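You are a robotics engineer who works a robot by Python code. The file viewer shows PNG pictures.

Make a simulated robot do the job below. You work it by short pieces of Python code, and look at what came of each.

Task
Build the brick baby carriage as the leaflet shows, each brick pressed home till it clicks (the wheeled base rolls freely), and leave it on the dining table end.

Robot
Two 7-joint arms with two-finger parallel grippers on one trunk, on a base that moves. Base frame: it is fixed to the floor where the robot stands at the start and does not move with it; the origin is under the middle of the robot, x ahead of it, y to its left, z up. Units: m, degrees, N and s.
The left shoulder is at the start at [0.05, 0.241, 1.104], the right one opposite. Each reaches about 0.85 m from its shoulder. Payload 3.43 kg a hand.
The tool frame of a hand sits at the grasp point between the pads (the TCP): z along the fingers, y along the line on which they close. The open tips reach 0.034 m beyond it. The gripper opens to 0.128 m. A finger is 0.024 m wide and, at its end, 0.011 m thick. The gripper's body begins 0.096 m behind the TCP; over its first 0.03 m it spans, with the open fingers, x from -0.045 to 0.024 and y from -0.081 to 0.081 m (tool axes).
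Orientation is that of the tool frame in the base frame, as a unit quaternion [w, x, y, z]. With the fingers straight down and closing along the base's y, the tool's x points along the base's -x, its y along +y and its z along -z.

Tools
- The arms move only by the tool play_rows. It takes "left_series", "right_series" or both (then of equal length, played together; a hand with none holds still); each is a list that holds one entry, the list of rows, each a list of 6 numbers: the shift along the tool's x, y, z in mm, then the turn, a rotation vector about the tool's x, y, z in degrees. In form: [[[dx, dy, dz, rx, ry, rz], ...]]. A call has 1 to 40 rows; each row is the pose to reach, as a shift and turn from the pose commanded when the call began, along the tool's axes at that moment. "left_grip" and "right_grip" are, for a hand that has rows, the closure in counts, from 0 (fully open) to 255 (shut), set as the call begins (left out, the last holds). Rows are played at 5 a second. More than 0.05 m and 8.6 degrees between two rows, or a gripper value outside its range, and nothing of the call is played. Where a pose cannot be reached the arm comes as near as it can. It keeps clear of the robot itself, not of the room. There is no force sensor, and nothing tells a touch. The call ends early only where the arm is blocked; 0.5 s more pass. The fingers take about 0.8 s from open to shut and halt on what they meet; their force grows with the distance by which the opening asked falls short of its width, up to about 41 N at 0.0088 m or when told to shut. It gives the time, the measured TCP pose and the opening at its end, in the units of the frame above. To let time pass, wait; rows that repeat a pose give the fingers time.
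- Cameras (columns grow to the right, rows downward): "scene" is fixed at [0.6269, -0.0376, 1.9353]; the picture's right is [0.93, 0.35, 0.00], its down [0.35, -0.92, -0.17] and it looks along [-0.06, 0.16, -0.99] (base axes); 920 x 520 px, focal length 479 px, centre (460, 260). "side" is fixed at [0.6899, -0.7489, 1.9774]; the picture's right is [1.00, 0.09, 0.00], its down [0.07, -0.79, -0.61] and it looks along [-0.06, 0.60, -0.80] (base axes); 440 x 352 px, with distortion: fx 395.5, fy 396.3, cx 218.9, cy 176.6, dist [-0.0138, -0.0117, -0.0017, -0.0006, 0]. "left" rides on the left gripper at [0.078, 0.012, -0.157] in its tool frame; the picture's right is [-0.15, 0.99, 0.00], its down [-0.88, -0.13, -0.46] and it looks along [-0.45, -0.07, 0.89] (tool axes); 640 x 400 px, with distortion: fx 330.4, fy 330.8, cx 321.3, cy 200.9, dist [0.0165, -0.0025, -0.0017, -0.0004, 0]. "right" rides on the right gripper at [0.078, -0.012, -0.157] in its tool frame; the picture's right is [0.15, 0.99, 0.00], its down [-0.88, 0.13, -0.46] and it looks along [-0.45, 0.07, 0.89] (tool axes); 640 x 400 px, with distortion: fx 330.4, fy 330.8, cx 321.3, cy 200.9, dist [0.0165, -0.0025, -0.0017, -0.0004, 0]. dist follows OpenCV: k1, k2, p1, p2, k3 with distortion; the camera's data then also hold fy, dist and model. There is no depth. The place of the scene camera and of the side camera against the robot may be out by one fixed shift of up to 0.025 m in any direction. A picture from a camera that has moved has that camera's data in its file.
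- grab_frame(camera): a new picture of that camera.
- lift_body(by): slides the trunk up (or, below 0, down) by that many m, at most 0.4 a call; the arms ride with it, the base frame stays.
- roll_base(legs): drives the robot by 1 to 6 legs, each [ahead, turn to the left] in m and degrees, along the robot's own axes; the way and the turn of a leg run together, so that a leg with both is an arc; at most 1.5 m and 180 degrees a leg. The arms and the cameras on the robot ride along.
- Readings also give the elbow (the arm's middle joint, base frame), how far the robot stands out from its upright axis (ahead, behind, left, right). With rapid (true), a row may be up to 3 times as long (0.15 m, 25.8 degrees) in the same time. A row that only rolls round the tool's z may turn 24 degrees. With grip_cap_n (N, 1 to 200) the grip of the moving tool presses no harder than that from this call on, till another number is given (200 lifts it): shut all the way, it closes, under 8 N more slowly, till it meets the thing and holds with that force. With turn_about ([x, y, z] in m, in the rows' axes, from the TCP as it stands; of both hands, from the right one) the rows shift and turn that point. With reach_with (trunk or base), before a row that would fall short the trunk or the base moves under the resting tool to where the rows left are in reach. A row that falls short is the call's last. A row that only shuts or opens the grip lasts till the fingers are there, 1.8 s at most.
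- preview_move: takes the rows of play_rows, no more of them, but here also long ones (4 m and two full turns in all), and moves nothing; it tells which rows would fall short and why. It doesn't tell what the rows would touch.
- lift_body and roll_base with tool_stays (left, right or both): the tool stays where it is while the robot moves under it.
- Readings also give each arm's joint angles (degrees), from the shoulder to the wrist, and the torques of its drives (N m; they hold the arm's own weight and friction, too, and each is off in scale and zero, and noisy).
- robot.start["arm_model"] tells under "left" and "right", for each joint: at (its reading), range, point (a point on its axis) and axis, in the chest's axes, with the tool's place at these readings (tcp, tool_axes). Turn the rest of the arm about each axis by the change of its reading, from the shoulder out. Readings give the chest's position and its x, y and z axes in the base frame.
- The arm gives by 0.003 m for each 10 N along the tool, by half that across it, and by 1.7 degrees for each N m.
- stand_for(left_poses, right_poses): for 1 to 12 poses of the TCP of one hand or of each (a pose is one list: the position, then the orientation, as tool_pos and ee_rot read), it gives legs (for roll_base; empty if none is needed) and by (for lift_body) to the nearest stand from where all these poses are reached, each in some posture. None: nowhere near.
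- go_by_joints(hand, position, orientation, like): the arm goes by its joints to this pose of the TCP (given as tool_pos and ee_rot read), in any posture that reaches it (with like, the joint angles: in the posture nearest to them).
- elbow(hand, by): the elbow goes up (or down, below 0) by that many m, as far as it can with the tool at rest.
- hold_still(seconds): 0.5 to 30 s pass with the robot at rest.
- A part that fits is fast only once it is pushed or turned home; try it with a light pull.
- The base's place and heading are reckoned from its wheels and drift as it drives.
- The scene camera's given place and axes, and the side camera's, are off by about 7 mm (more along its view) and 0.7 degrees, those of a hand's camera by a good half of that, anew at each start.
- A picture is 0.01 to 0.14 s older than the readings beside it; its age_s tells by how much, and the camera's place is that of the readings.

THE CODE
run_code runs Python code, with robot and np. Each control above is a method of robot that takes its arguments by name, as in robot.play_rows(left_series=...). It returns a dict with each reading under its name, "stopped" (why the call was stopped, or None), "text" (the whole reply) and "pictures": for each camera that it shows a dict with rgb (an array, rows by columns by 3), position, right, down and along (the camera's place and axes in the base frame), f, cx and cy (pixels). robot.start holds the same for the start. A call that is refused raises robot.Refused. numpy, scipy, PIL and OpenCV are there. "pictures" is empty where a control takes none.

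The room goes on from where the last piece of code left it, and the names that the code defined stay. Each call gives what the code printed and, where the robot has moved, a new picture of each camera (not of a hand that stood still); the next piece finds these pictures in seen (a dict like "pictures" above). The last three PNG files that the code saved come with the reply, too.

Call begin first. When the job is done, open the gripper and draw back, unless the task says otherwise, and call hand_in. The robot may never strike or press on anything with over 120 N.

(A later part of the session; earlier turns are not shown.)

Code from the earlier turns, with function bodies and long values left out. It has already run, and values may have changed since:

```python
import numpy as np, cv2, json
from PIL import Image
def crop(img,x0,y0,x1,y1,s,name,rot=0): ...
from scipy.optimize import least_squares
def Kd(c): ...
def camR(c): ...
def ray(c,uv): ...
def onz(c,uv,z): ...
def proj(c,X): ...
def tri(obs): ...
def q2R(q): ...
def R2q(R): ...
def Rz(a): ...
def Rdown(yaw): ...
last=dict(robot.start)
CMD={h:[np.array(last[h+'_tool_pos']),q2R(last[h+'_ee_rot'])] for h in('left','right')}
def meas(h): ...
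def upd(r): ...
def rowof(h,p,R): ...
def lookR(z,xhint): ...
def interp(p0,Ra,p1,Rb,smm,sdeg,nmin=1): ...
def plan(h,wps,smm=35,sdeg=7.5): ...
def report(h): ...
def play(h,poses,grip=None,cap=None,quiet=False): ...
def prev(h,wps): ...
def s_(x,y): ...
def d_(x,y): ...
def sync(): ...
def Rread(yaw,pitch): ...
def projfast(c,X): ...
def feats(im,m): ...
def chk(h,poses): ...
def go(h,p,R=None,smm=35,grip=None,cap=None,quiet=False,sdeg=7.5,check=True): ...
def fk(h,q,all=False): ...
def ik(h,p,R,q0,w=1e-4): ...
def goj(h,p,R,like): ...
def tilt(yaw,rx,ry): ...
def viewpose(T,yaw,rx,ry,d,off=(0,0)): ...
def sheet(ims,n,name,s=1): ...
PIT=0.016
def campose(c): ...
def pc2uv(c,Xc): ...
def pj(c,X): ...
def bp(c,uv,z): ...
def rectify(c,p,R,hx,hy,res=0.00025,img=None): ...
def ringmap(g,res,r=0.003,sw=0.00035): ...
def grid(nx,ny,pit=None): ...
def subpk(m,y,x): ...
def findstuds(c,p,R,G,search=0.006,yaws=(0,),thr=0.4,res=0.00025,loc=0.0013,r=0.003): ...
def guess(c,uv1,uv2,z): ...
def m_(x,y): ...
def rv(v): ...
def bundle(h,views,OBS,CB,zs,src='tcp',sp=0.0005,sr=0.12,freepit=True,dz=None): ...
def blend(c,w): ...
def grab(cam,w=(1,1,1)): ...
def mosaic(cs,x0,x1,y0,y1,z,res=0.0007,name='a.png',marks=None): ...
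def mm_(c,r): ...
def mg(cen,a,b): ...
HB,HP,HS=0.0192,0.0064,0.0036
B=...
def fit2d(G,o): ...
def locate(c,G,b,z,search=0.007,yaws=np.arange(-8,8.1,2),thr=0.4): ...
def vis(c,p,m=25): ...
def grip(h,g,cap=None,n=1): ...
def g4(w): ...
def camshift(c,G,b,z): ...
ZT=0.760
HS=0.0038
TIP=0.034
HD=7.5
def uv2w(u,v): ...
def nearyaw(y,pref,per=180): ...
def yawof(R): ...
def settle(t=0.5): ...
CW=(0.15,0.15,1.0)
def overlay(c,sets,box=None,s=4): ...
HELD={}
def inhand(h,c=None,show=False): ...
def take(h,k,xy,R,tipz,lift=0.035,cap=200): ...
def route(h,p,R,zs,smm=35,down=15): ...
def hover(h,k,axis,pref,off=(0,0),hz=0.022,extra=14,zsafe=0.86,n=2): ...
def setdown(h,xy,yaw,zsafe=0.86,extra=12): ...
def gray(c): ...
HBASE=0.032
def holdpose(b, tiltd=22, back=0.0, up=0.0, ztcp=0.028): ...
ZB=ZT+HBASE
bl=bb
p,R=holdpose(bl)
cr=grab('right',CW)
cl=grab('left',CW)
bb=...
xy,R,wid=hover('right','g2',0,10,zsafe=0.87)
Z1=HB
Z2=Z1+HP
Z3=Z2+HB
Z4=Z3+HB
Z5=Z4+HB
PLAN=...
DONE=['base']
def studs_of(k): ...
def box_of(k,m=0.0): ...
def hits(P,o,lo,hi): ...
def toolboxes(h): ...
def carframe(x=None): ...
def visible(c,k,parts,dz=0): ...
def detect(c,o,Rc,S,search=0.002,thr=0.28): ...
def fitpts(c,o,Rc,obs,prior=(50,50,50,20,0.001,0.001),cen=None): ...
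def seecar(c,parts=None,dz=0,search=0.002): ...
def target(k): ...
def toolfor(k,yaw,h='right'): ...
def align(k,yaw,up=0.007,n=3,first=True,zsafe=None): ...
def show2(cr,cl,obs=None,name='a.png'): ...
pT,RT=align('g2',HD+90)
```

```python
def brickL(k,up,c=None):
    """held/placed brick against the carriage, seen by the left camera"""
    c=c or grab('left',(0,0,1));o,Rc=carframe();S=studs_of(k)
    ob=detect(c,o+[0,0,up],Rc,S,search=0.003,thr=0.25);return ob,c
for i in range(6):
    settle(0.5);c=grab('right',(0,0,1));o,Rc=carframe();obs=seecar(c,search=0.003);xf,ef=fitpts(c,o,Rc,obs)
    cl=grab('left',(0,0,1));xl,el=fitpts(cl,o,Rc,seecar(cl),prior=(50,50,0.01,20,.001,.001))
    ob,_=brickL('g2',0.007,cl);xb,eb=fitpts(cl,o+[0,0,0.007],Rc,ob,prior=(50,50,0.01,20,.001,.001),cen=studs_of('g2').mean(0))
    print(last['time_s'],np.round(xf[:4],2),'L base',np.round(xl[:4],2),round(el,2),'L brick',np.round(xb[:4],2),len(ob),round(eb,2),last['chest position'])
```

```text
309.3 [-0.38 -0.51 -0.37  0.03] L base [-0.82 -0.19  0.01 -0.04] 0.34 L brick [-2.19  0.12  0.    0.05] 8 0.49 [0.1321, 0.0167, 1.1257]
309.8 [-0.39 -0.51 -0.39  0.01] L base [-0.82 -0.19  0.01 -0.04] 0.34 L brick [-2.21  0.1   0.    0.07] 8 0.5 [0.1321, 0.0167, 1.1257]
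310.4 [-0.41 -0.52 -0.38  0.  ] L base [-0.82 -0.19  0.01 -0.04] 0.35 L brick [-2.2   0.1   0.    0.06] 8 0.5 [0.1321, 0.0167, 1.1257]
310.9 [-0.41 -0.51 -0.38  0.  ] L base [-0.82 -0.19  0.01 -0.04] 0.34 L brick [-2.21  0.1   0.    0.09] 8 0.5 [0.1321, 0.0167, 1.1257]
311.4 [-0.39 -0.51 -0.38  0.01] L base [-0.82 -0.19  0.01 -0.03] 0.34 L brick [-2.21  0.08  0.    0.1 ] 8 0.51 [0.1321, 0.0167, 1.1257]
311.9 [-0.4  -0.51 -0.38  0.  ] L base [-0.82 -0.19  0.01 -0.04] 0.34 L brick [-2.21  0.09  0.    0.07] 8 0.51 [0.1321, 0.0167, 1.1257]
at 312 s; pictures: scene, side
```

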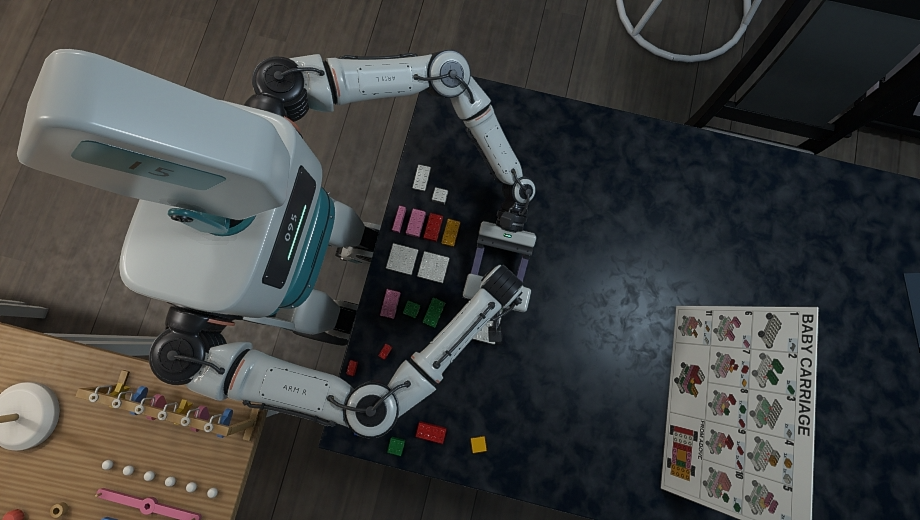

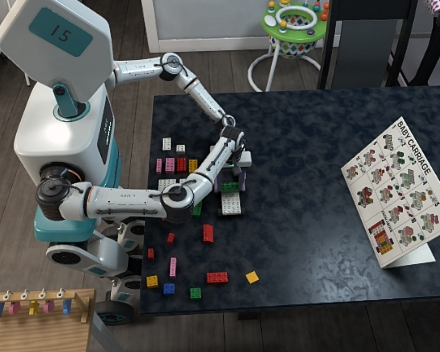

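```python
FULL=(50,50,50,20,20,20)
def leftcam(search=0.003,parts=None):
    """left picture with its pose fitted to the carriage frame"""
    c=grab('left',(0,0,1));o,Rc=carframe()
    if 'LREL' in globals(): c['tp'],c['tR']=o+Rc@LREL[0],Rc@LREL[1]
    return c
def refit_left(c,prior=FULL,parts=None):
    o,Rc=carframe();obs=seecar(c,parts,search=0.003);x,e=fitpts(c,o,Rc,obs,prior=prior)
    Rm=rv(np.radians([x[4],x[5],x[3]]));pl=Rc.T@(c['tp']-o);Rl=Rc.T@c['tR']
    rel=(Rm.T@(pl-x[:3]*1e-3),Rm.T@Rl);c['tp'],c['tR']=o+Rc@rel[0],Rc@rel[1]
    return rel,x,e,len(obs)
cl=leftcam();LREL,x,e,n=refit_left(cl);print('left fit',np.round(x,2),e,n)
o,Rc=carframe();ob,_=brickL('g2',0.007,cl)
print(fitpts(cl,o+[0,0,0.007],Rc,ob,cen=studs_of('g2').mean(0)),fitpts(cl,o+[0,0,0.007],Rc,ob,prior=FULL,cen=studs_of('g2').mean(0)))
p0=pT+[0,0,0.007]
for d in[(0,0,0),(0.5,0,0),(1,0,0),(0.5,0,0),(0,0,0),(0,0.5,0),(0,1,0),(0,0.5,0),(0,0,0),(0,0,3),(0,0,0),(0,0,3),(0,0,0)]:
    go('right',p0+Rc@np.array(d)*1e-3,RT,quiet=True,check=False,smm=3);settle();c=grab('right',(0,0,1));xf,ef=fitpts(c,o,Rc,seecar(c,search=0.003))
    print(d,'tool error',np.round(-xf[:4],2),last['chest position'])
```

```text
left fit [ 0.33 -0.1   0.89 -0.02  0.09 -0.04] 0.07439347715048403 12
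(array([-0.5893,  0.4138,  0.3789, -0.0938,  0.    ,  0.    ]), 0.24694446929089614) (array([-0.7061,  0.4024,  0.3225, -0.2467,  0.2195,  0.8682]), 0.13196658988115972)
(0, 0, 0) tool error [ 0.39  0.51  0.4  -0.01] [0.1321, 0.0167, 1.1257]
(0.5, 0, 0) tool error [-0.1   0.52  0.39 -0.01] [0.1321, 0.0167, 1.1257]
(1, 0, 0) tool error [ 0.4   0.75  0.36 -0.02] [0.1321, 0.0167, 1.1257]
(0.5, 0, 0) tool error [-0.09  0.54  0.27 -0.03] [0.1321, 0.0167, 1.1257]
(0, 0, 0) tool error [ 0.44  0.55  0.29 -0.01] [0.1321, 0.0167, 1.1257]
(0, 0.5, 0) tool error [ 0.45  0.05  0.33 -0.03] [0.1321, 0.0167, 1.1257]
(0, 1, 0) tool error [ 0.2   0.54  0.12 -0.02] [0.1321, 0.0167, 1.1257]
(0, 0.5, 0) tool error [ 0.47  0.09  0.17 -0.01] [0.1321, 0.0167, 1.1257]
(0, 0, 0) tool error [ 0.39  0.53  0.14 -0.03] [0.1321, 0.0167, 1.1257]
(0, 0, 3) tool error [ 0.04 -0.13  0.07 -0.06] [0.1321, 0.0167, 1.1257]
(0, 0, 0) tool error [-0.01 -0.05  0.34 -0.03] [0.1321, 0.0167, 1.1257]
(0, 0, 3) tool error [ 0.09 -0.04  0.73 -0.05] [0.1321, 0.0167, 1.1257]
(0, 0, 0) tool error [ 0.09 -0.04 -0.04 -0.02] [0.1321, 0.0167, 1.1257]
at 325 s; pictures: scene, side
```

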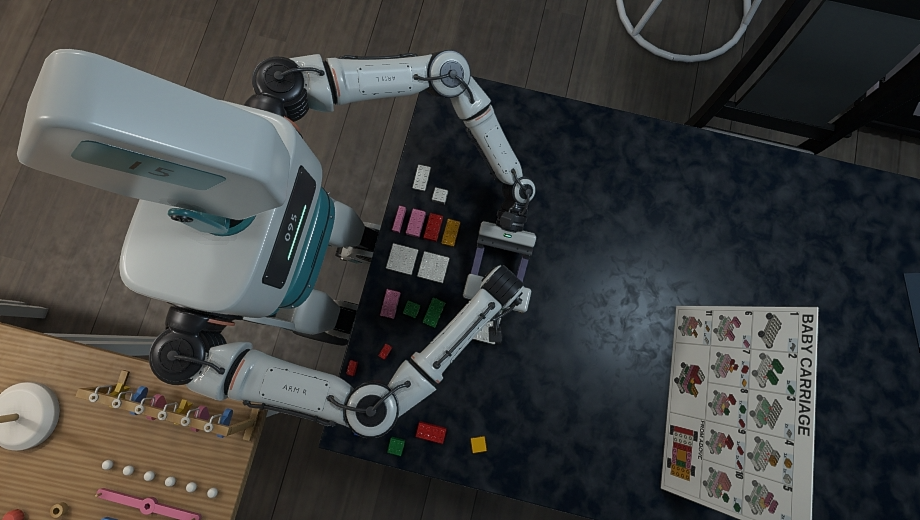

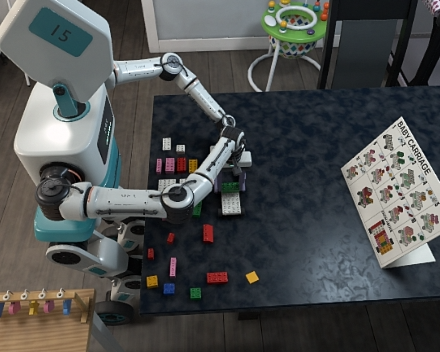

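```python
def anchor(c,prior,parts=None,dz=0):
    o,Rc=carframe();obs=seecar(c,parts,dz=dz,search=0.003)
    if len(obs)<3: return None,len(obs),None
    x,e=fitpts(c,o,Rc,obs,prior=prior)
    Rm=rv(np.radians([x[4],x[5],x[3]]));pl=Rc.T@(c['tp']-o);Rl=Rc.T@c['tR']
    c['tp'],c['tR']=o+Rc@Rm.T@(pl-x[:3]*1e-3),Rc@Rm.T@Rl
    return x,len(obs),e
def jointfit(views,S0,up,prior=(50,50,50,20,0.5,0.5)):
    o,Rc=carframe();pr=np.array(prior,float);cen=S0.mean(0)
    V=[(c,np.array([a for a,b in ob]),np.array([b for a,b in ob])) for c,ob in views if len(ob)]
    def f(x):
        y=x*pr;Rm=rv(np.radians([y[4],y[5],y[3]]))
        return np.concatenate([((pj(c,o+((X-cen)@Rm.T+cen+y[:3]*1e-3+[0,0,up])@Rc.T)-uv)/0.12).ravel() for c,X,uv in V]+[x])
    s=least_squares(f,np.zeros(6),loss='soft_l1',f_scale=1.5,x_scale=np.minimum(1/pr,1));r=s.fun[:-6].reshape(-1,2)*0.12
    y=s.x*pr;y[2]+=up*1000;return y,float(np.sqrt((r**2).sum(1).mean()))
def force(h,t0):
    q=np.array(last[h+'_joint angles'],float);J=np.zeros((3,7));p0=fk(h,q)[0]
    for i in range(7):
        d=np.zeros(7);d[i]=0.1;J[:,i]=(fk(h,q+d)[0]-p0)/np.radians(0.1)
    return -np.linalg.lstsq(J.T,np.array(last[h+'_joint torques'])-t0,rcond=None)[0]
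def relpose(k,zoff,useleft=True):
    """zoff: commanded height above the nominal seat"""
    global cr,cl
    o,Rc=carframe();cr=grab('right',(1,1,0));cr['tR']=CMD['right'][1].copy()
    zm=cr['tp'][2]-CMD['right'][0][2];cr['tp']=CMD['right'][0]+[0,0,zm if zm>0.0012 else 0];dzm=cr['tp'][2]-CMD['right'][0][2]
    x,n,e=anchor(cr,(50,50,2,20,0.15,0.15));up=zoff+dzm-(x[2]*1e-3 if x is not None else 0);S=studs_of(k)
    tool=Rc.T@(cr['tp']-CMD['right'][0])*1000
    vs_=[(cr,detect(cr,o+[0,0,up+0.0004],Rc,S,search=0.002,thr=0.22))]
    cl=leftcam();xl=None
    if useleft:
        xl,nl,el=anchor(cl,(0.5,0.5,0.5,0.3,0.15,0.15))
        vs_.append((cl,detect(cl,o+[0,0,up+0.0004],Rc,S,search=0.002,thr=0.25)))
    y,e2=jointfit(vs_,S,up)
    return y,dict(tool=np.round(tool,2),n=(n,)+tuple(len(v[1]) for v in vs_),rms=round(e2,2),L=None if xl is None else np.round(xl[:3],2))
tq0=np.array(last['right_joint torques'])
for z in(7,5,3.5,2,0.5,-1):
    go('right',pT+[0,0,z*1e-3],RT,quiet=True,check=False,smm=1.6);settle()
    y,inf=relpose('g2',z*1e-3);print(z,'brick',np.round(y,2),inf,'F',np.round(force('right',tq0),1))
show2(cr,cl)
```

```text
7 brick [-0.32 -0.19  7.48 -0.12  0.    0.54] {'tool': array([-0.02, -0.14,  0.15]), 'n': (20, 8, 8), 'rms': 0.24, 'L': array([ 0.02, -0.  ,  0.01])} F [ 0.3 -0.1 -0.6]
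5 brick [-0.37 -0.19  6.01 -0.05  0.04  0.56] {'tool': array([-0.03, -0.11,  0.58]), 'n': (19, 8, 8), 'rms': 0.26, 'L': array([ 0.01, -0.  ,  0.  ])} F [ 0.5 -0.2 -1.1]
3.5 brick [-0.45  0.84  4.28 -0.03  0.06  0.85] {'tool': array([-0.19,  0.91,  0.49]), 'n': (19, 8, 8), 'rms': 0.29, 'L': array([0.05, 0.  , 0.04])} F [-0.  -0.1  0.4]
2 brick [-0.11  0.11  3.67 -0.13 -0.02  0.49] {'tool': array([0.22, 0.14, 1.17]), 'n': (19, 8, 8), 'rms': 0.29, 'L': array([-0.02, -0.  , -0.01])} F [1.3 0.9 0.6]
0.5 brick [-0.09  0.1   3.5  -0.07 -0.01  0.69] {'tool': array([0.23, 0.14, 2.55]), 'n': (19, 8, 8), 'rms': 0.28, 'L': array([-0.  ,  0.01,  0.01])} F [ 0.1 -0.2  3.7]
-1 brick [-0.07  0.1   3.33 -0.11  0.03  0.53] {'tool': array([0.25, 0.14, 3.91]), 'n': (19, 8, 8), 'rms': 0.25, 'L': array([ 0.07, -0.  ,  0.07])} F [-0.1 -0.7  7.4]
at 330 s; pictures: scene, right, side, a.png
```

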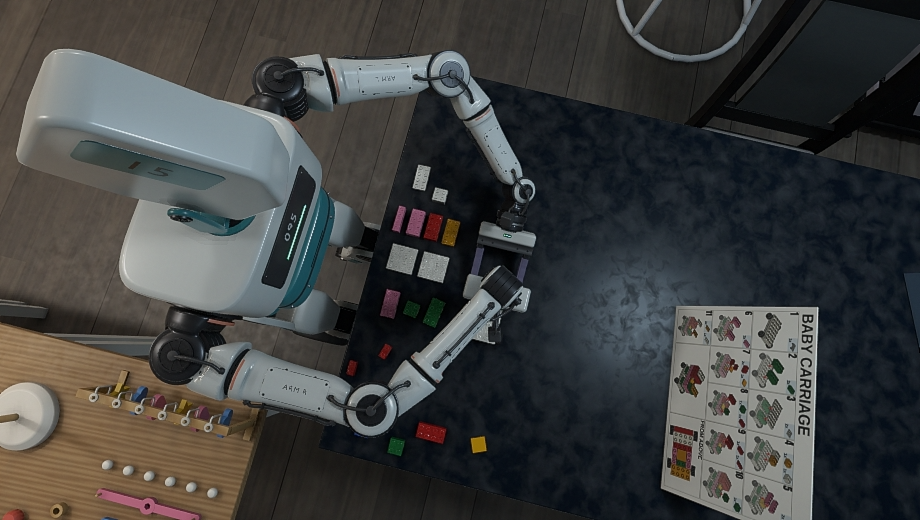

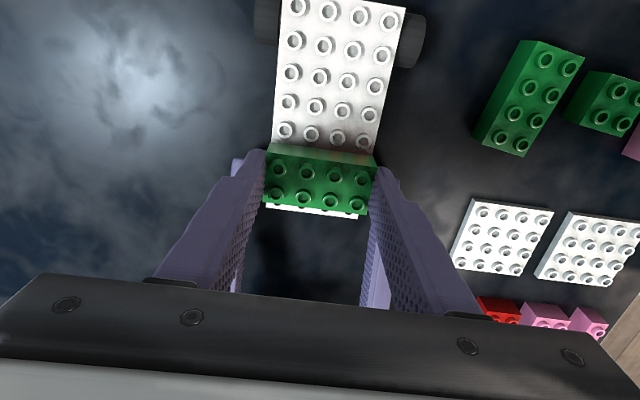

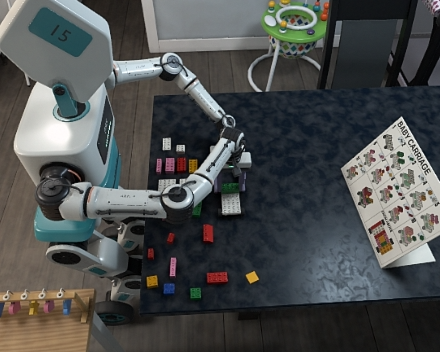

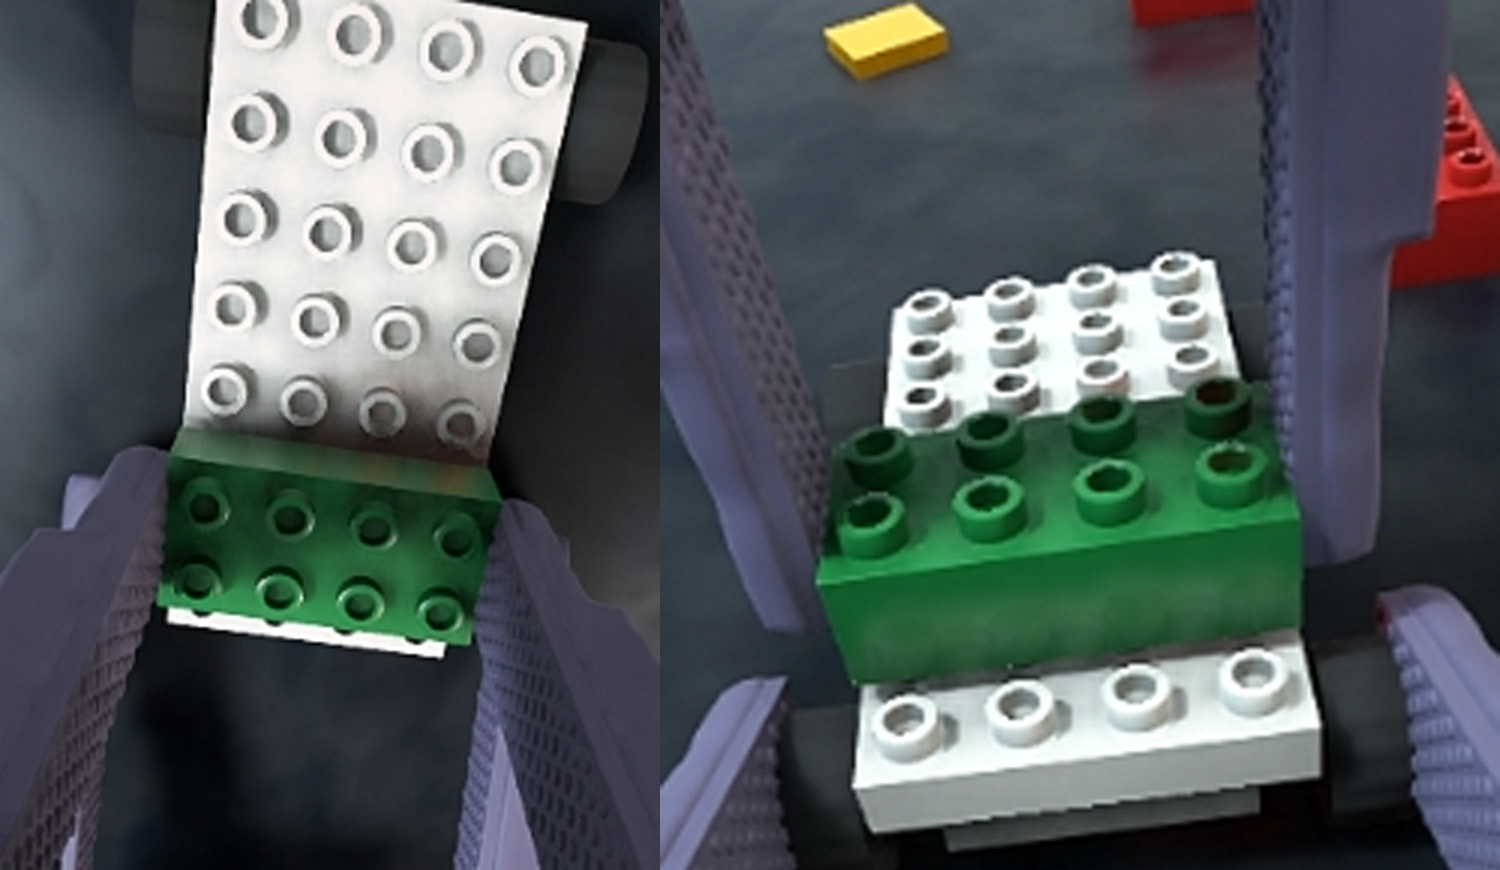

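```python
for z in(-3,-5,-7,-9,-11,-13):
    go('right',pT+[0,0,z*1e-3],RT,quiet=True,check=False,smm=2.1);settle()
    y,inf=relpose('g2',z*1e-3);F=force('right',tq0);print(z,'brick',np.round(y,2),inf,'F',np.round(F,1))
    if y[2]<0.6 or F[2]>45: break
show2(cr,cl)
```

```text
-3 brick [-0.05  0.08  3.18 -0.17  0.01  0.53] {'tool': array([0.26, 0.11, 5.83]), 'n': (19, 8, 8), 'rms': 0.27, 'L': array([ 0.06, -0.  ,  0.07])} F [-0.3 -2.  10.5]
-5 brick [-0.05  0.09  3.07 -0.16 -0.01  0.61] {'tool': array([0.27, 0.1 , 7.67]), 'n': (19, 8, 8), 'rms': 0.28, 'L': array([ 0.04, -0.01,  0.08])} F [-1.  -2.  13.2]
-7 brick [-0.04  0.08  2.92 -0.17 -0.    0.57] {'tool': array([0.27, 0.1 , 9.55]), 'n': (19, 8, 8), 'rms': 0.26, 'L': array([ 0.04, -0.  ,  0.09])} F [-1.8 -3.2 17. ]
-9 brick [-0.04  0.07  0.09 -0.16  0.05  0.61] {'tool': array([0.24, 0.1 , 8.75]), 'n': (19, 8, 8), 'rms': 0.23, 'L': array([0.1 , 0.01, 0.14])} F [-0.9 -1.7 15.3]
at 334 s; pictures: scene, right, side, a.png
```

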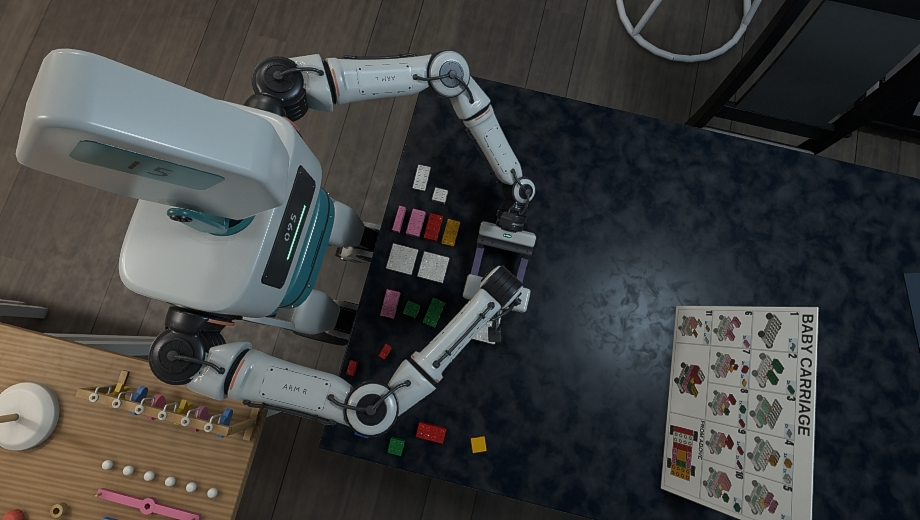

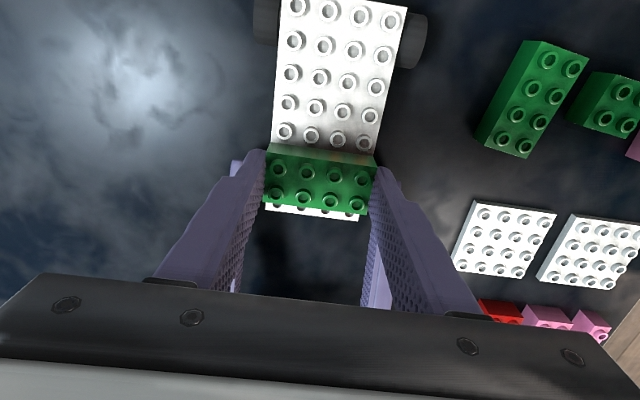

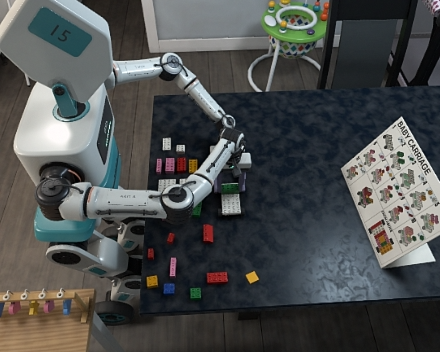

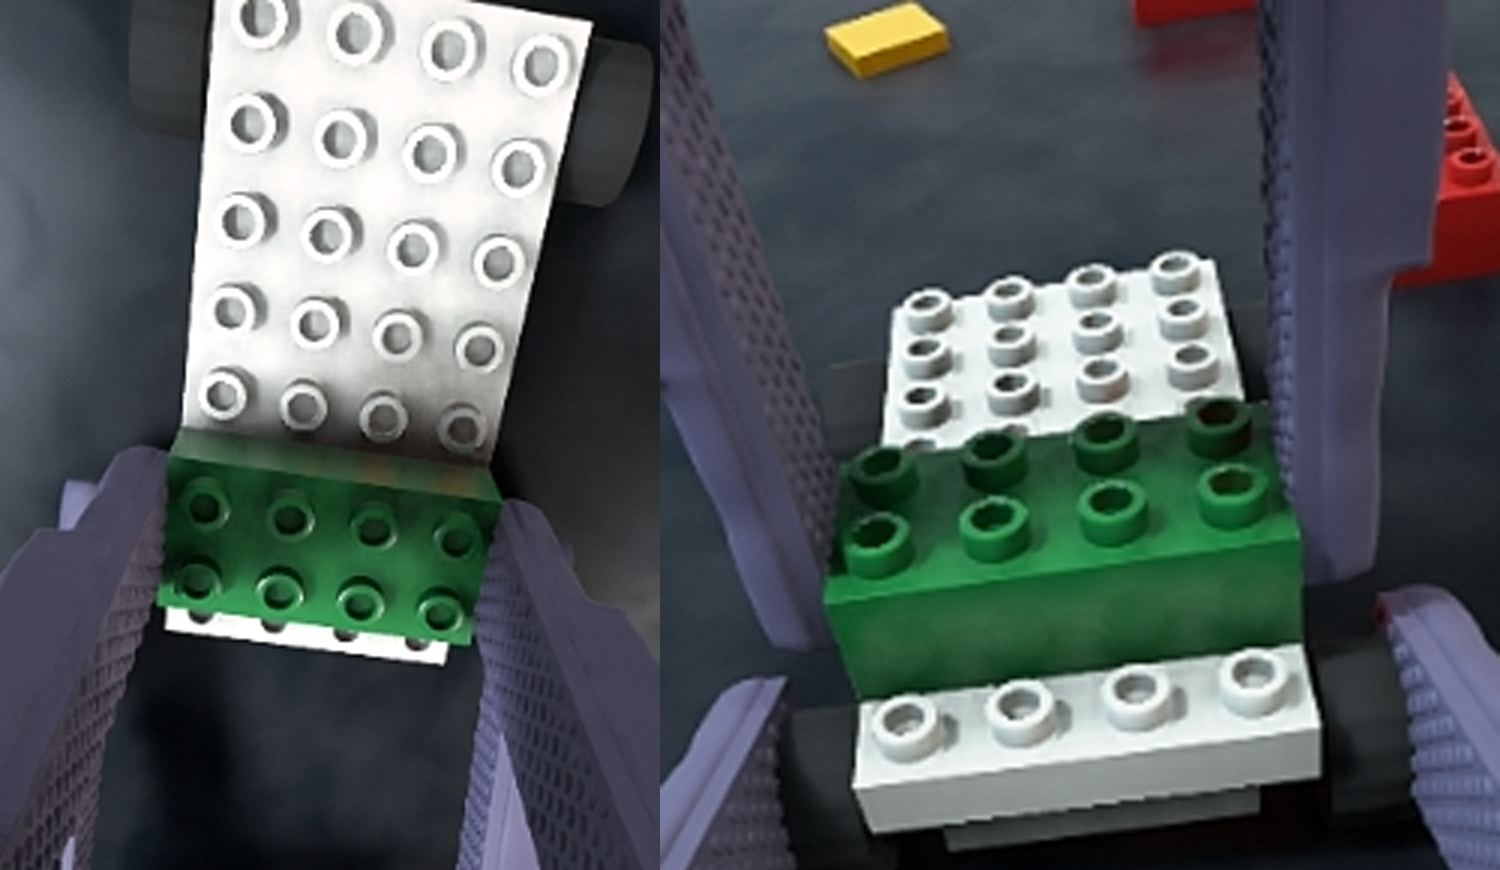

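```python
for z in(-0.5,2.5,-0.5):
    go('right',pT+[0,0,z*1e-3],RT,quiet=True,check=False,smm=3);settle()
    y,inf=relpose('g2',0*1e-3);F=force('right',tq0);print(z,'brick',np.round(y,2),inf,'F',np.round(F,1))
def release(k,extra=8,lift=0.03):
    h='right';H_=HELD[h];grip(h,g4(H_['gap']*1000+2+extra));settle();HELD.pop(h)
    p,R=CMD[h];play(h,plan(h,[(p+[0,0,0.008],R,4),(p+[0,0,lift],R,12)]),quiet=True);settle()
def verify(k,useleft=True):
    global cr,cl
    o,Rc=carframe();cr=grab('right',(0,0,1));parts=[m for m in DONE if m!=k]
    def see(c):
        obs=[]
        for m in parts: obs+=detect(c,o,Rc,visible(c,m,parts+[k]),0.003)
        return obs
    vs_=[];cl=leftcam();inf=[]
    for c,pr in[(cr,(50,50,2,20,0.15,0.15))]+[(cl,(0.5,0.5,0.5,0.3,0.15,0.15))]*useleft:
        obs=see(c)
        if len(obs)>=3:
            x,e=fitpts(c,o,Rc,obs,prior=pr);Rm=rv(np.radians([x[4],x[5],x[3]]));pl=Rc.T@(c['tp']-o);Rl=Rc.T@c['tR']
            c['tp'],c['tR']=o+Rc@Rm.T@(pl-x[:3]*1e-3),Rc@Rm.T@Rl;inf.append((len(obs),np.round(x[:4],2)))
        vs_.append((c,detect(c,o+[0,0,0.0005],Rc,visible(c,k,parts+[k]),search=0.003,thr=0.25)))
    y,e=jointfit(vs_,studs_of(k),0);print('verify',k,np.round(y,2),[len(v[1]) for v in vs_],round(e,2),inf);show2(cr,cl);return y
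release('g2');DONE.append('g2');verify('g2');print(last['left_finger_gap'])
```

```text
-0.5 brick [-0.03  0.07  0.14 -0.05  0.04  0.69] {'tool': array([0.25, 0.1 , 0.24]), 'n': (19, 8, 8), 'rms': 0.23, 'L': array([-0.03,  0.  , -0.05])} F [ 1.   0.2 -0.9]
2.5 brick [ 0.45  0.13 -0.93 -0.03 -0.06 -0.51] {'tool': array([ 0.21,  0.12, -2.73]), 'n': (19, 8, 0), 'rms': 0.12, 'L': array([-0.12, -0.  , -0.18])} F [ 0.7  0.7 -4.6]
-0.5 brick [-0.03  0.08  0.14 -0.07  0.02  0.63] {'tool': array([0.25, 0.11, 0.24]), 'n': (19, 8, 8), 'rms': 0.24, 'L': array([0.05, 0.  , 0.06])} F [ 1.2 -0.3 -1.6]
verify g2 [-0.09  0.04  0.07 -0.14  0.07  0.49] [8, 8] 0.16 [(20, array([ 0.39, -0.08, -0.02,  0.08])), (16, array([0.04, 0.  , 0.05, 0.01]))]
0.0893
at 340 s; pictures: scene, right, side, a.png
```

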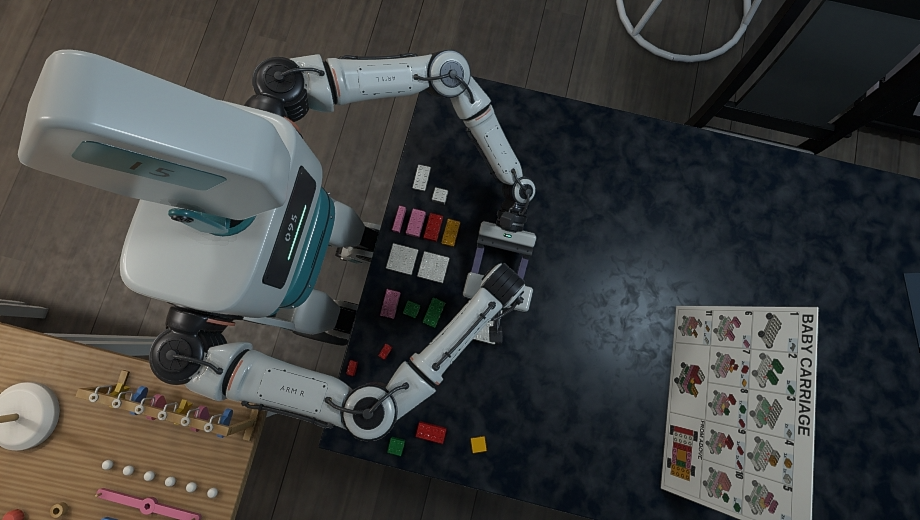

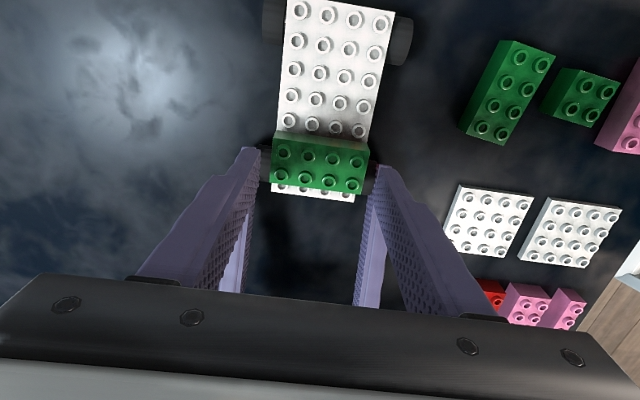

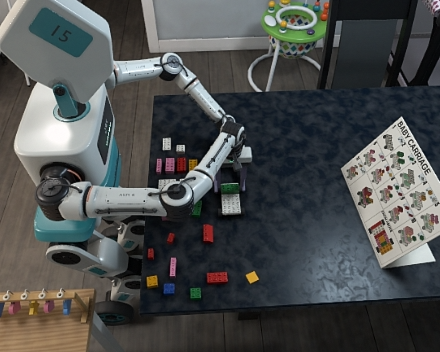

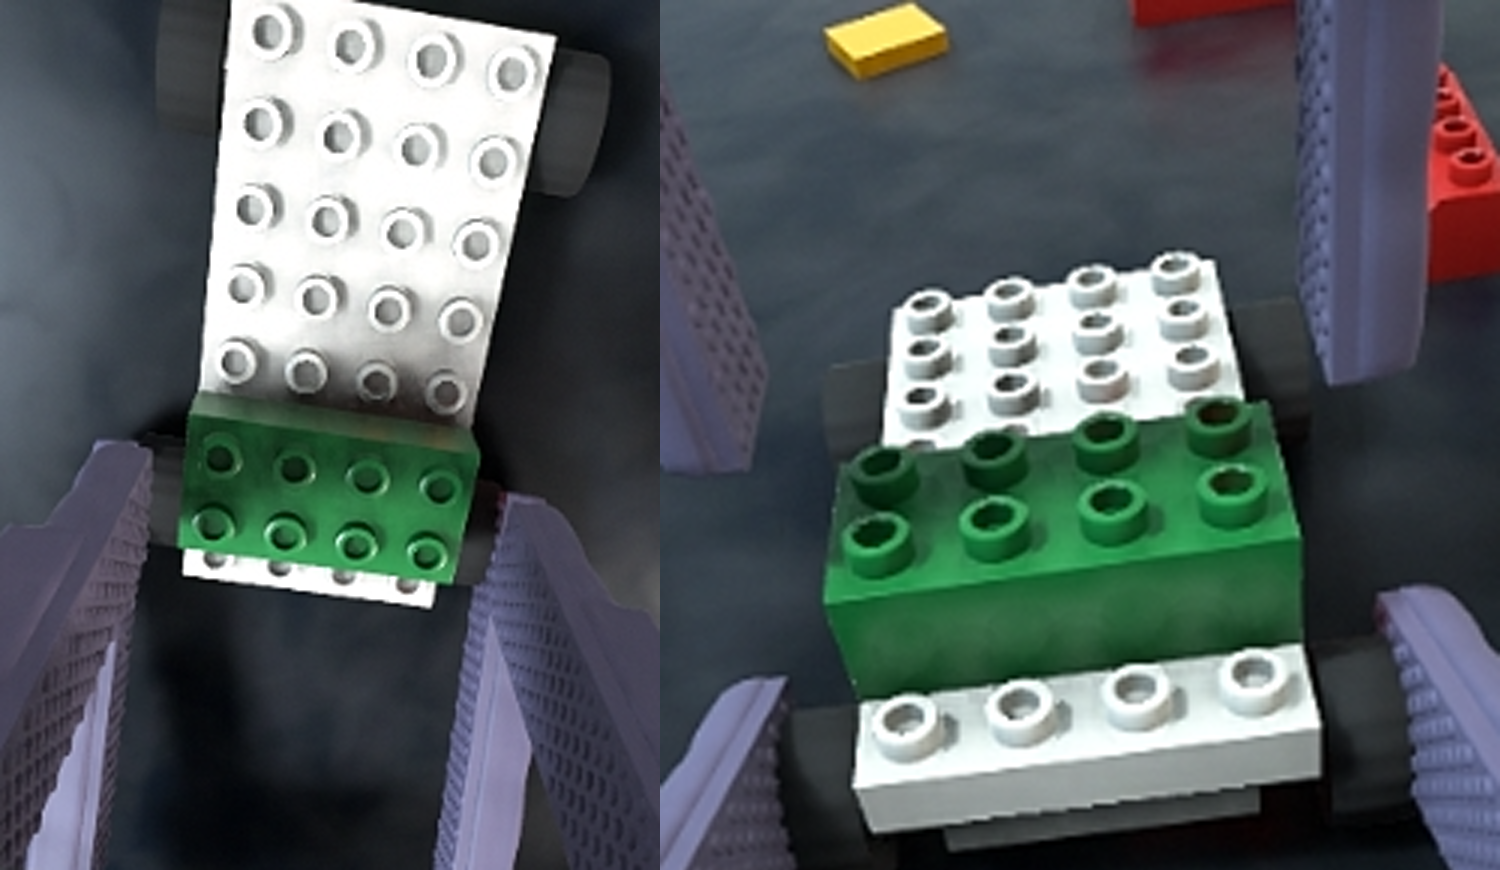

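```python
def zsafe_for(tipz=0.0):
    top=max(PLAN[m][4]+PLAN[m][5] for m in DONE);return max(0.87,ZB+top+HS+0.025+TIP+tipz)
def align(k,yaw,up=0.008,n=4,useleft=True,first=True):
    global pT,RT,tq0
    h='right'
    if first:
        pT,RT=toolfor(k,yaw)
        ps=route(h,pT+[0,0,up+0.004],RT,zsafe_for(HELD[h]['tipz']),down=12)+[(pT+[0,0,up],RT)];chk(h,ps);play(h,ps,quiet=True)
    for it in range(n):
        settle();y,inf=relpose(k,up,useleft);print('hover',k,np.round(y,2),inf)
        if np.hypot(y[0],y[1])<0.25 and abs(y[3])<0.35: break
        if np.hypot(y[0],y[1])>3 or abs(y[3])>2.5 or inf['rms']>0.6: raise RuntimeError('odd measure')
        Rc=carframe()[1];cen=target(k);dR=Rz(-y[3]*0.7)
        pT=cen+dR@(pT-cen)-Rc@np.r_[y[:2],0]*1e-3;RT=dR@RT
        play(h,[(pT+[0,0,up+0.004],RT)]*2+[(pT+[0,0,up],RT)],quiet=True)
    tq0=np.array(last['right_joint torques']);show2(cr,cl);return y
def press(k,zs=(4.5,1,-3,-6,-9,-12,-15),useleft=True,lat=0.9):
    for z in zs:
        go('right',pT+[0,0,z*1e-3],RT,quiet=True,check=False,smm=4.1);settle()
        y,inf=relpose(k,z*1e-3,useleft);F=force('right',tq0);print(' z',z,np.round(y,2),inf['tool'],inf['n'],inf['rms'],'F',np.round(F,1))
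        if y[2]<0.7 and z<0: return True
        if (z<2 and np.hypot(y[0],y[1])>lat) or F[2]>42: break
    show2(cr,cl);return False
def finish(k,extra=8,useleft=True,pull=True):
    go('right',pT+[0,0,-0.0007],RT,quiet=True,check=False,smm=4);settle()
    if pull:
        go('right',pT+[0,0,0.0016],RT,quiet=True,check=False,smm=4);settle();y,inf=relpose(k,0.0016,useleft);print(' pull',np.round(y,2),inf['tool'],inf['n'],np.round(force('right',tq0),1))
        go('right',pT+[0,0,-0.0007],RT,quiet=True,check=False,smm=4);settle()
    release(k,extra);DONE.append(k);return verify(k,useleft)
def fetch(k,axis,pref,tipz=0.007,**kw):
    xy,R,wid=hover('right',k,axis,pref,zsafe=zsafe_for(),**kw);take('right',k,xy,R,tipz)
fetch('g1',0,0)
align('g1',HD+90)
if press('g1'): finish('g1')
```

```text
g1 found [ 0.5317  0.0122 88.9146] 8 / 8 0.05 1.001 moved [ 0.62  0.03 -0.09]
g1 found [ 0.532   0.0123 88.8785] 8 / 8 0.06 1.001 moved [ 0.37  0.08 -0.04]
held g1 gap 0.0621 0.0621 tool xyz mm [ 0.27  0.18 18.  ] exp [ 0.  0. 18.] yaw 89.89 8 0.07 scale 0.9996
hover g1 [ 0.22  0.23  7.77 -0.28 -0.35  0.14] {'tool': array([ 0.5 ,  0.3 , -0.58]), 'n': (15, 8, 8), 'rms': 0.27, 'L': array([ 0.01, -0.01,  0.1 ])}
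hover g1 [-0.27 -0.12  7.85  0.2  -0.32  0.06] {'tool': array([ 0.21,  0.2 , -0.45]), 'n': (12, 8, 8), 'rms': 0.27, 'L': array([ 0.02, -0.  ,  0.11])}
hover g1 [-0.02 -0.22  8.17  0.21 -0.33  0.08] {'tool': array([ 0.24,  0.  , -0.28]), 'n': (16, 8, 8), 'rms': 0.28, 'L': array([ 0.01, -0.  ,  0.1 ])}
 z 4.5 [-0.23 -0.09  4.3   0.21 -0.38  0.1 ] [-0.03  0.06 -0.53] (12, 8, 8) 0.28 F [0.4 0.6 0.1]
 z 1 [ 0.03  0.15  3.44 -0.01 -0.34  0.14] [0.26 0.31 2.08] (12, 8, 8) 0.26 F [-1.5 -0.1  5.2]
 z -3 [ 0.    0.16  3.21 -0.03 -0.32  0.14] [0.3  0.32 5.67] (8, 8, 8) 0.3 F [-2.6 -2.4 12.5]
 z -6 [-0.    0.15  3.06 -0.04 -0.35  0.24] [0.31 0.32 8.49] (8, 8, 8) 0.29 F [-3.  -2.1 17. ]
 z -9 [-0.03  0.14  2.75 -0.07 -0.43  0.24] [ 0.37  0.3  11.  ] (8, 8, 8) 0.31 F [-3.9 -4.1 22.9]
 z -12 [-0.05  0.07  0.21 -0.08 -0.37  0.39] [ 0.3   0.2  11.56] (11, 8, 8) 0.29 F [-3.4 -3.7 22.9]
 pull [ 0.05  0.09  0.23 -0.06 -0.35  0.35] [ 0.35  0.26 -1.87] (12, 8, 8) [ 0.3 -0.6 -1.7]
verify g1 [ 0.12  0.12  0.2  -0.12 -0.27  0.26] [8, 8] 0.15 [(16, array([-0.88, -0.56,  0.24, -0.02])), (12, array([ 0.03, -0.02,  0.09,  0.05]))]
at 372 s; pictures: scene, right, side, a.png
```

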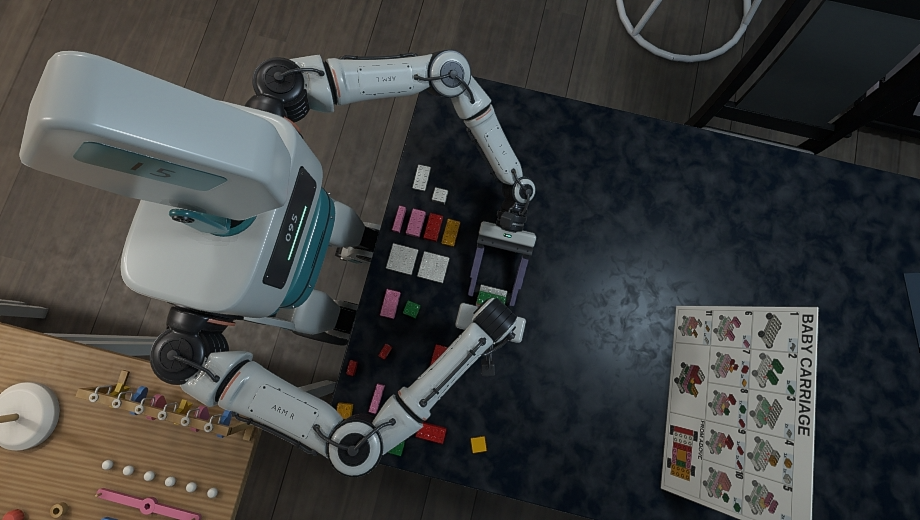

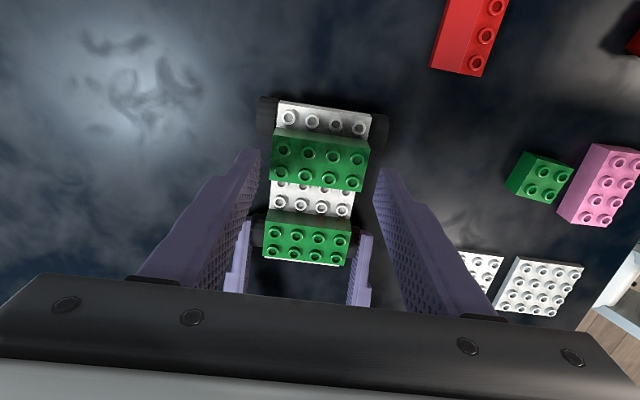

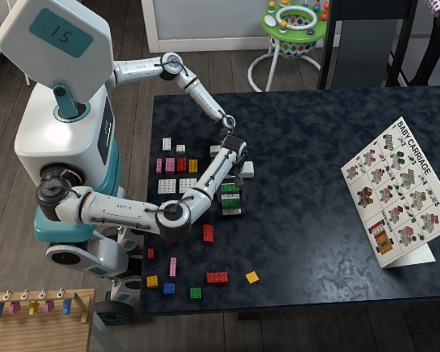

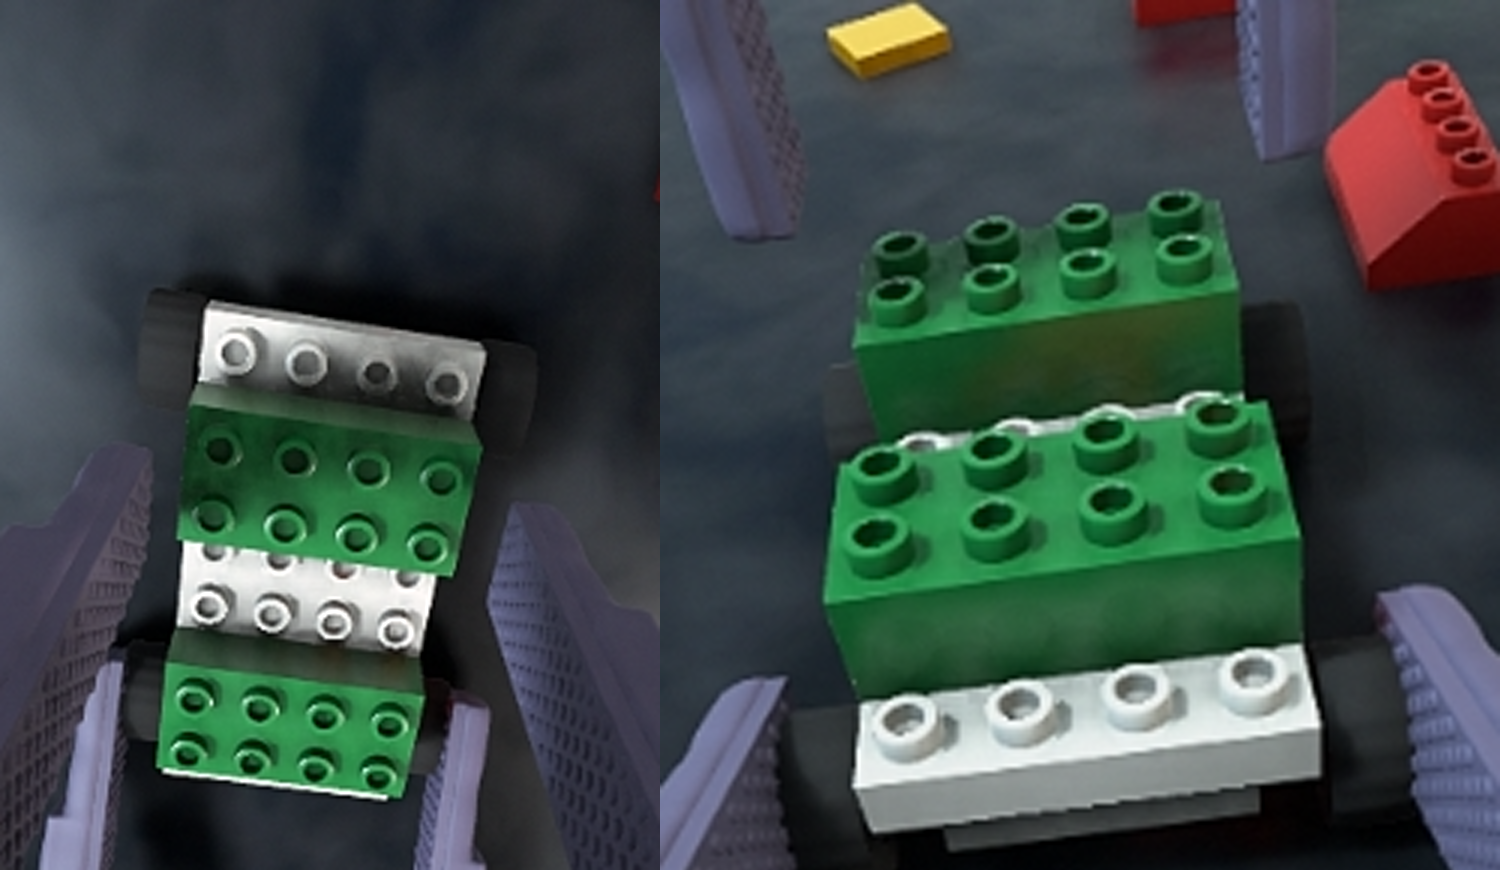

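```python
fetch('wB',0,HD,tipz=0.001)
align('wB',HD+90)
if press('wB'): finish('wB')
```

```text
wB found [  0.4872   0.1149 -82.8242] 16 / 16 0.08 1.003 moved [ 0.64  0.29 -0.2 ]
wB found [  0.4868   0.1149 -82.6068] 16 / 16 0.08 1.002 moved [-0.39 -0.    0.22]
held wB gap 0.0624 0.0624 tool xyz mm [ 0.14  0.07 24.8 ] exp [ 0.   0.  24.8] yaw -89.71 16 0.08 scale 1.0023
hover wB [-0.42  0.55  8.36 -0.29  0.17 -0.12] {'tool': array([ 0.  ,  0.62, -0.55]), 'n': (15, 16, 16), 'rms': 0.23, 'L': array([0.21, 0.08, 0.21])}
hover wB [ 0.33 -0.51  8.03  0.19  0.16 -0.07] {'tool': array([ 0.38,  0.08, -0.96]), 'n': (15, 16, 16), 'rms': 0.24, 'L': array([0.25, 0.07, 0.23])}
hover wB [ 0.08  0.58  8.12  0.23  0.14 -0.1 ] {'tool': array([ 0.41,  0.73, -0.72]), 'n': (15, 16, 16), 'rms': 0.25, 'L': array([0.24, 0.07, 0.23])}
hover wB [-0.04 -0.29  8.09 -0.3   0.13 -0.08] {'tool': array([ 0.43,  0.45, -0.92]), 'n': (15, 16, 16), 'rms': 0.25, 'L': array([0.26, 0.06, 0.25])}
 z 4.5 [ 0.11 -0.26  5.06  0.17  0.1  -0.07] [ 0.49  0.2  -0.3 ] (15, 16, 16) 0.26 F [ 0.5  1.  -1.6]
 z 1 [-0.23 -0.21  3.39 -0.01  0.14 -0.15] [0.19 0.29 1.48] (15, 16, 16) 0.28 F [-0.  -0.   3.4]
 z -3 [-0.23 -0.21  3.06 -0.04  0.08 -0.12] [0.19 0.26 5.13] (15, 16, 16) 0.28 F [-0.9 -1.2  9.9]
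 z -6 [-0.11  0.08  2.57  0.15  0.13  0.15] [0.19 0.28 7.92] (15, 16, 16) 0.34 F [-2.1 -1.6 13.9]
 z -9 [ 0.12  0.04 -6.05 -0.25  0.03  1.38] [0.92 0.24 2.25] (23, 16, 10) 0.58 F [-1.1 -2.  14.2]
 pull [-0.41 -0.4   0.31 -0.11 -0.14 -0.33] [ 0.21  0.31 -2.73] (15, 16, 16) [ 0.6  1.5 -4.4]
verify wB [-0.33 -0.5   0.41 -0.21 -0.04 -0.5 ] [16, 16] 0.55 [(16, array([ 0.33, -0.15,  0.45,  0.05])), (11, array([ 0.03,  0.29, -0.01,  0.59]))]
at 404 s; pictures: scene, right, side, a.png
```

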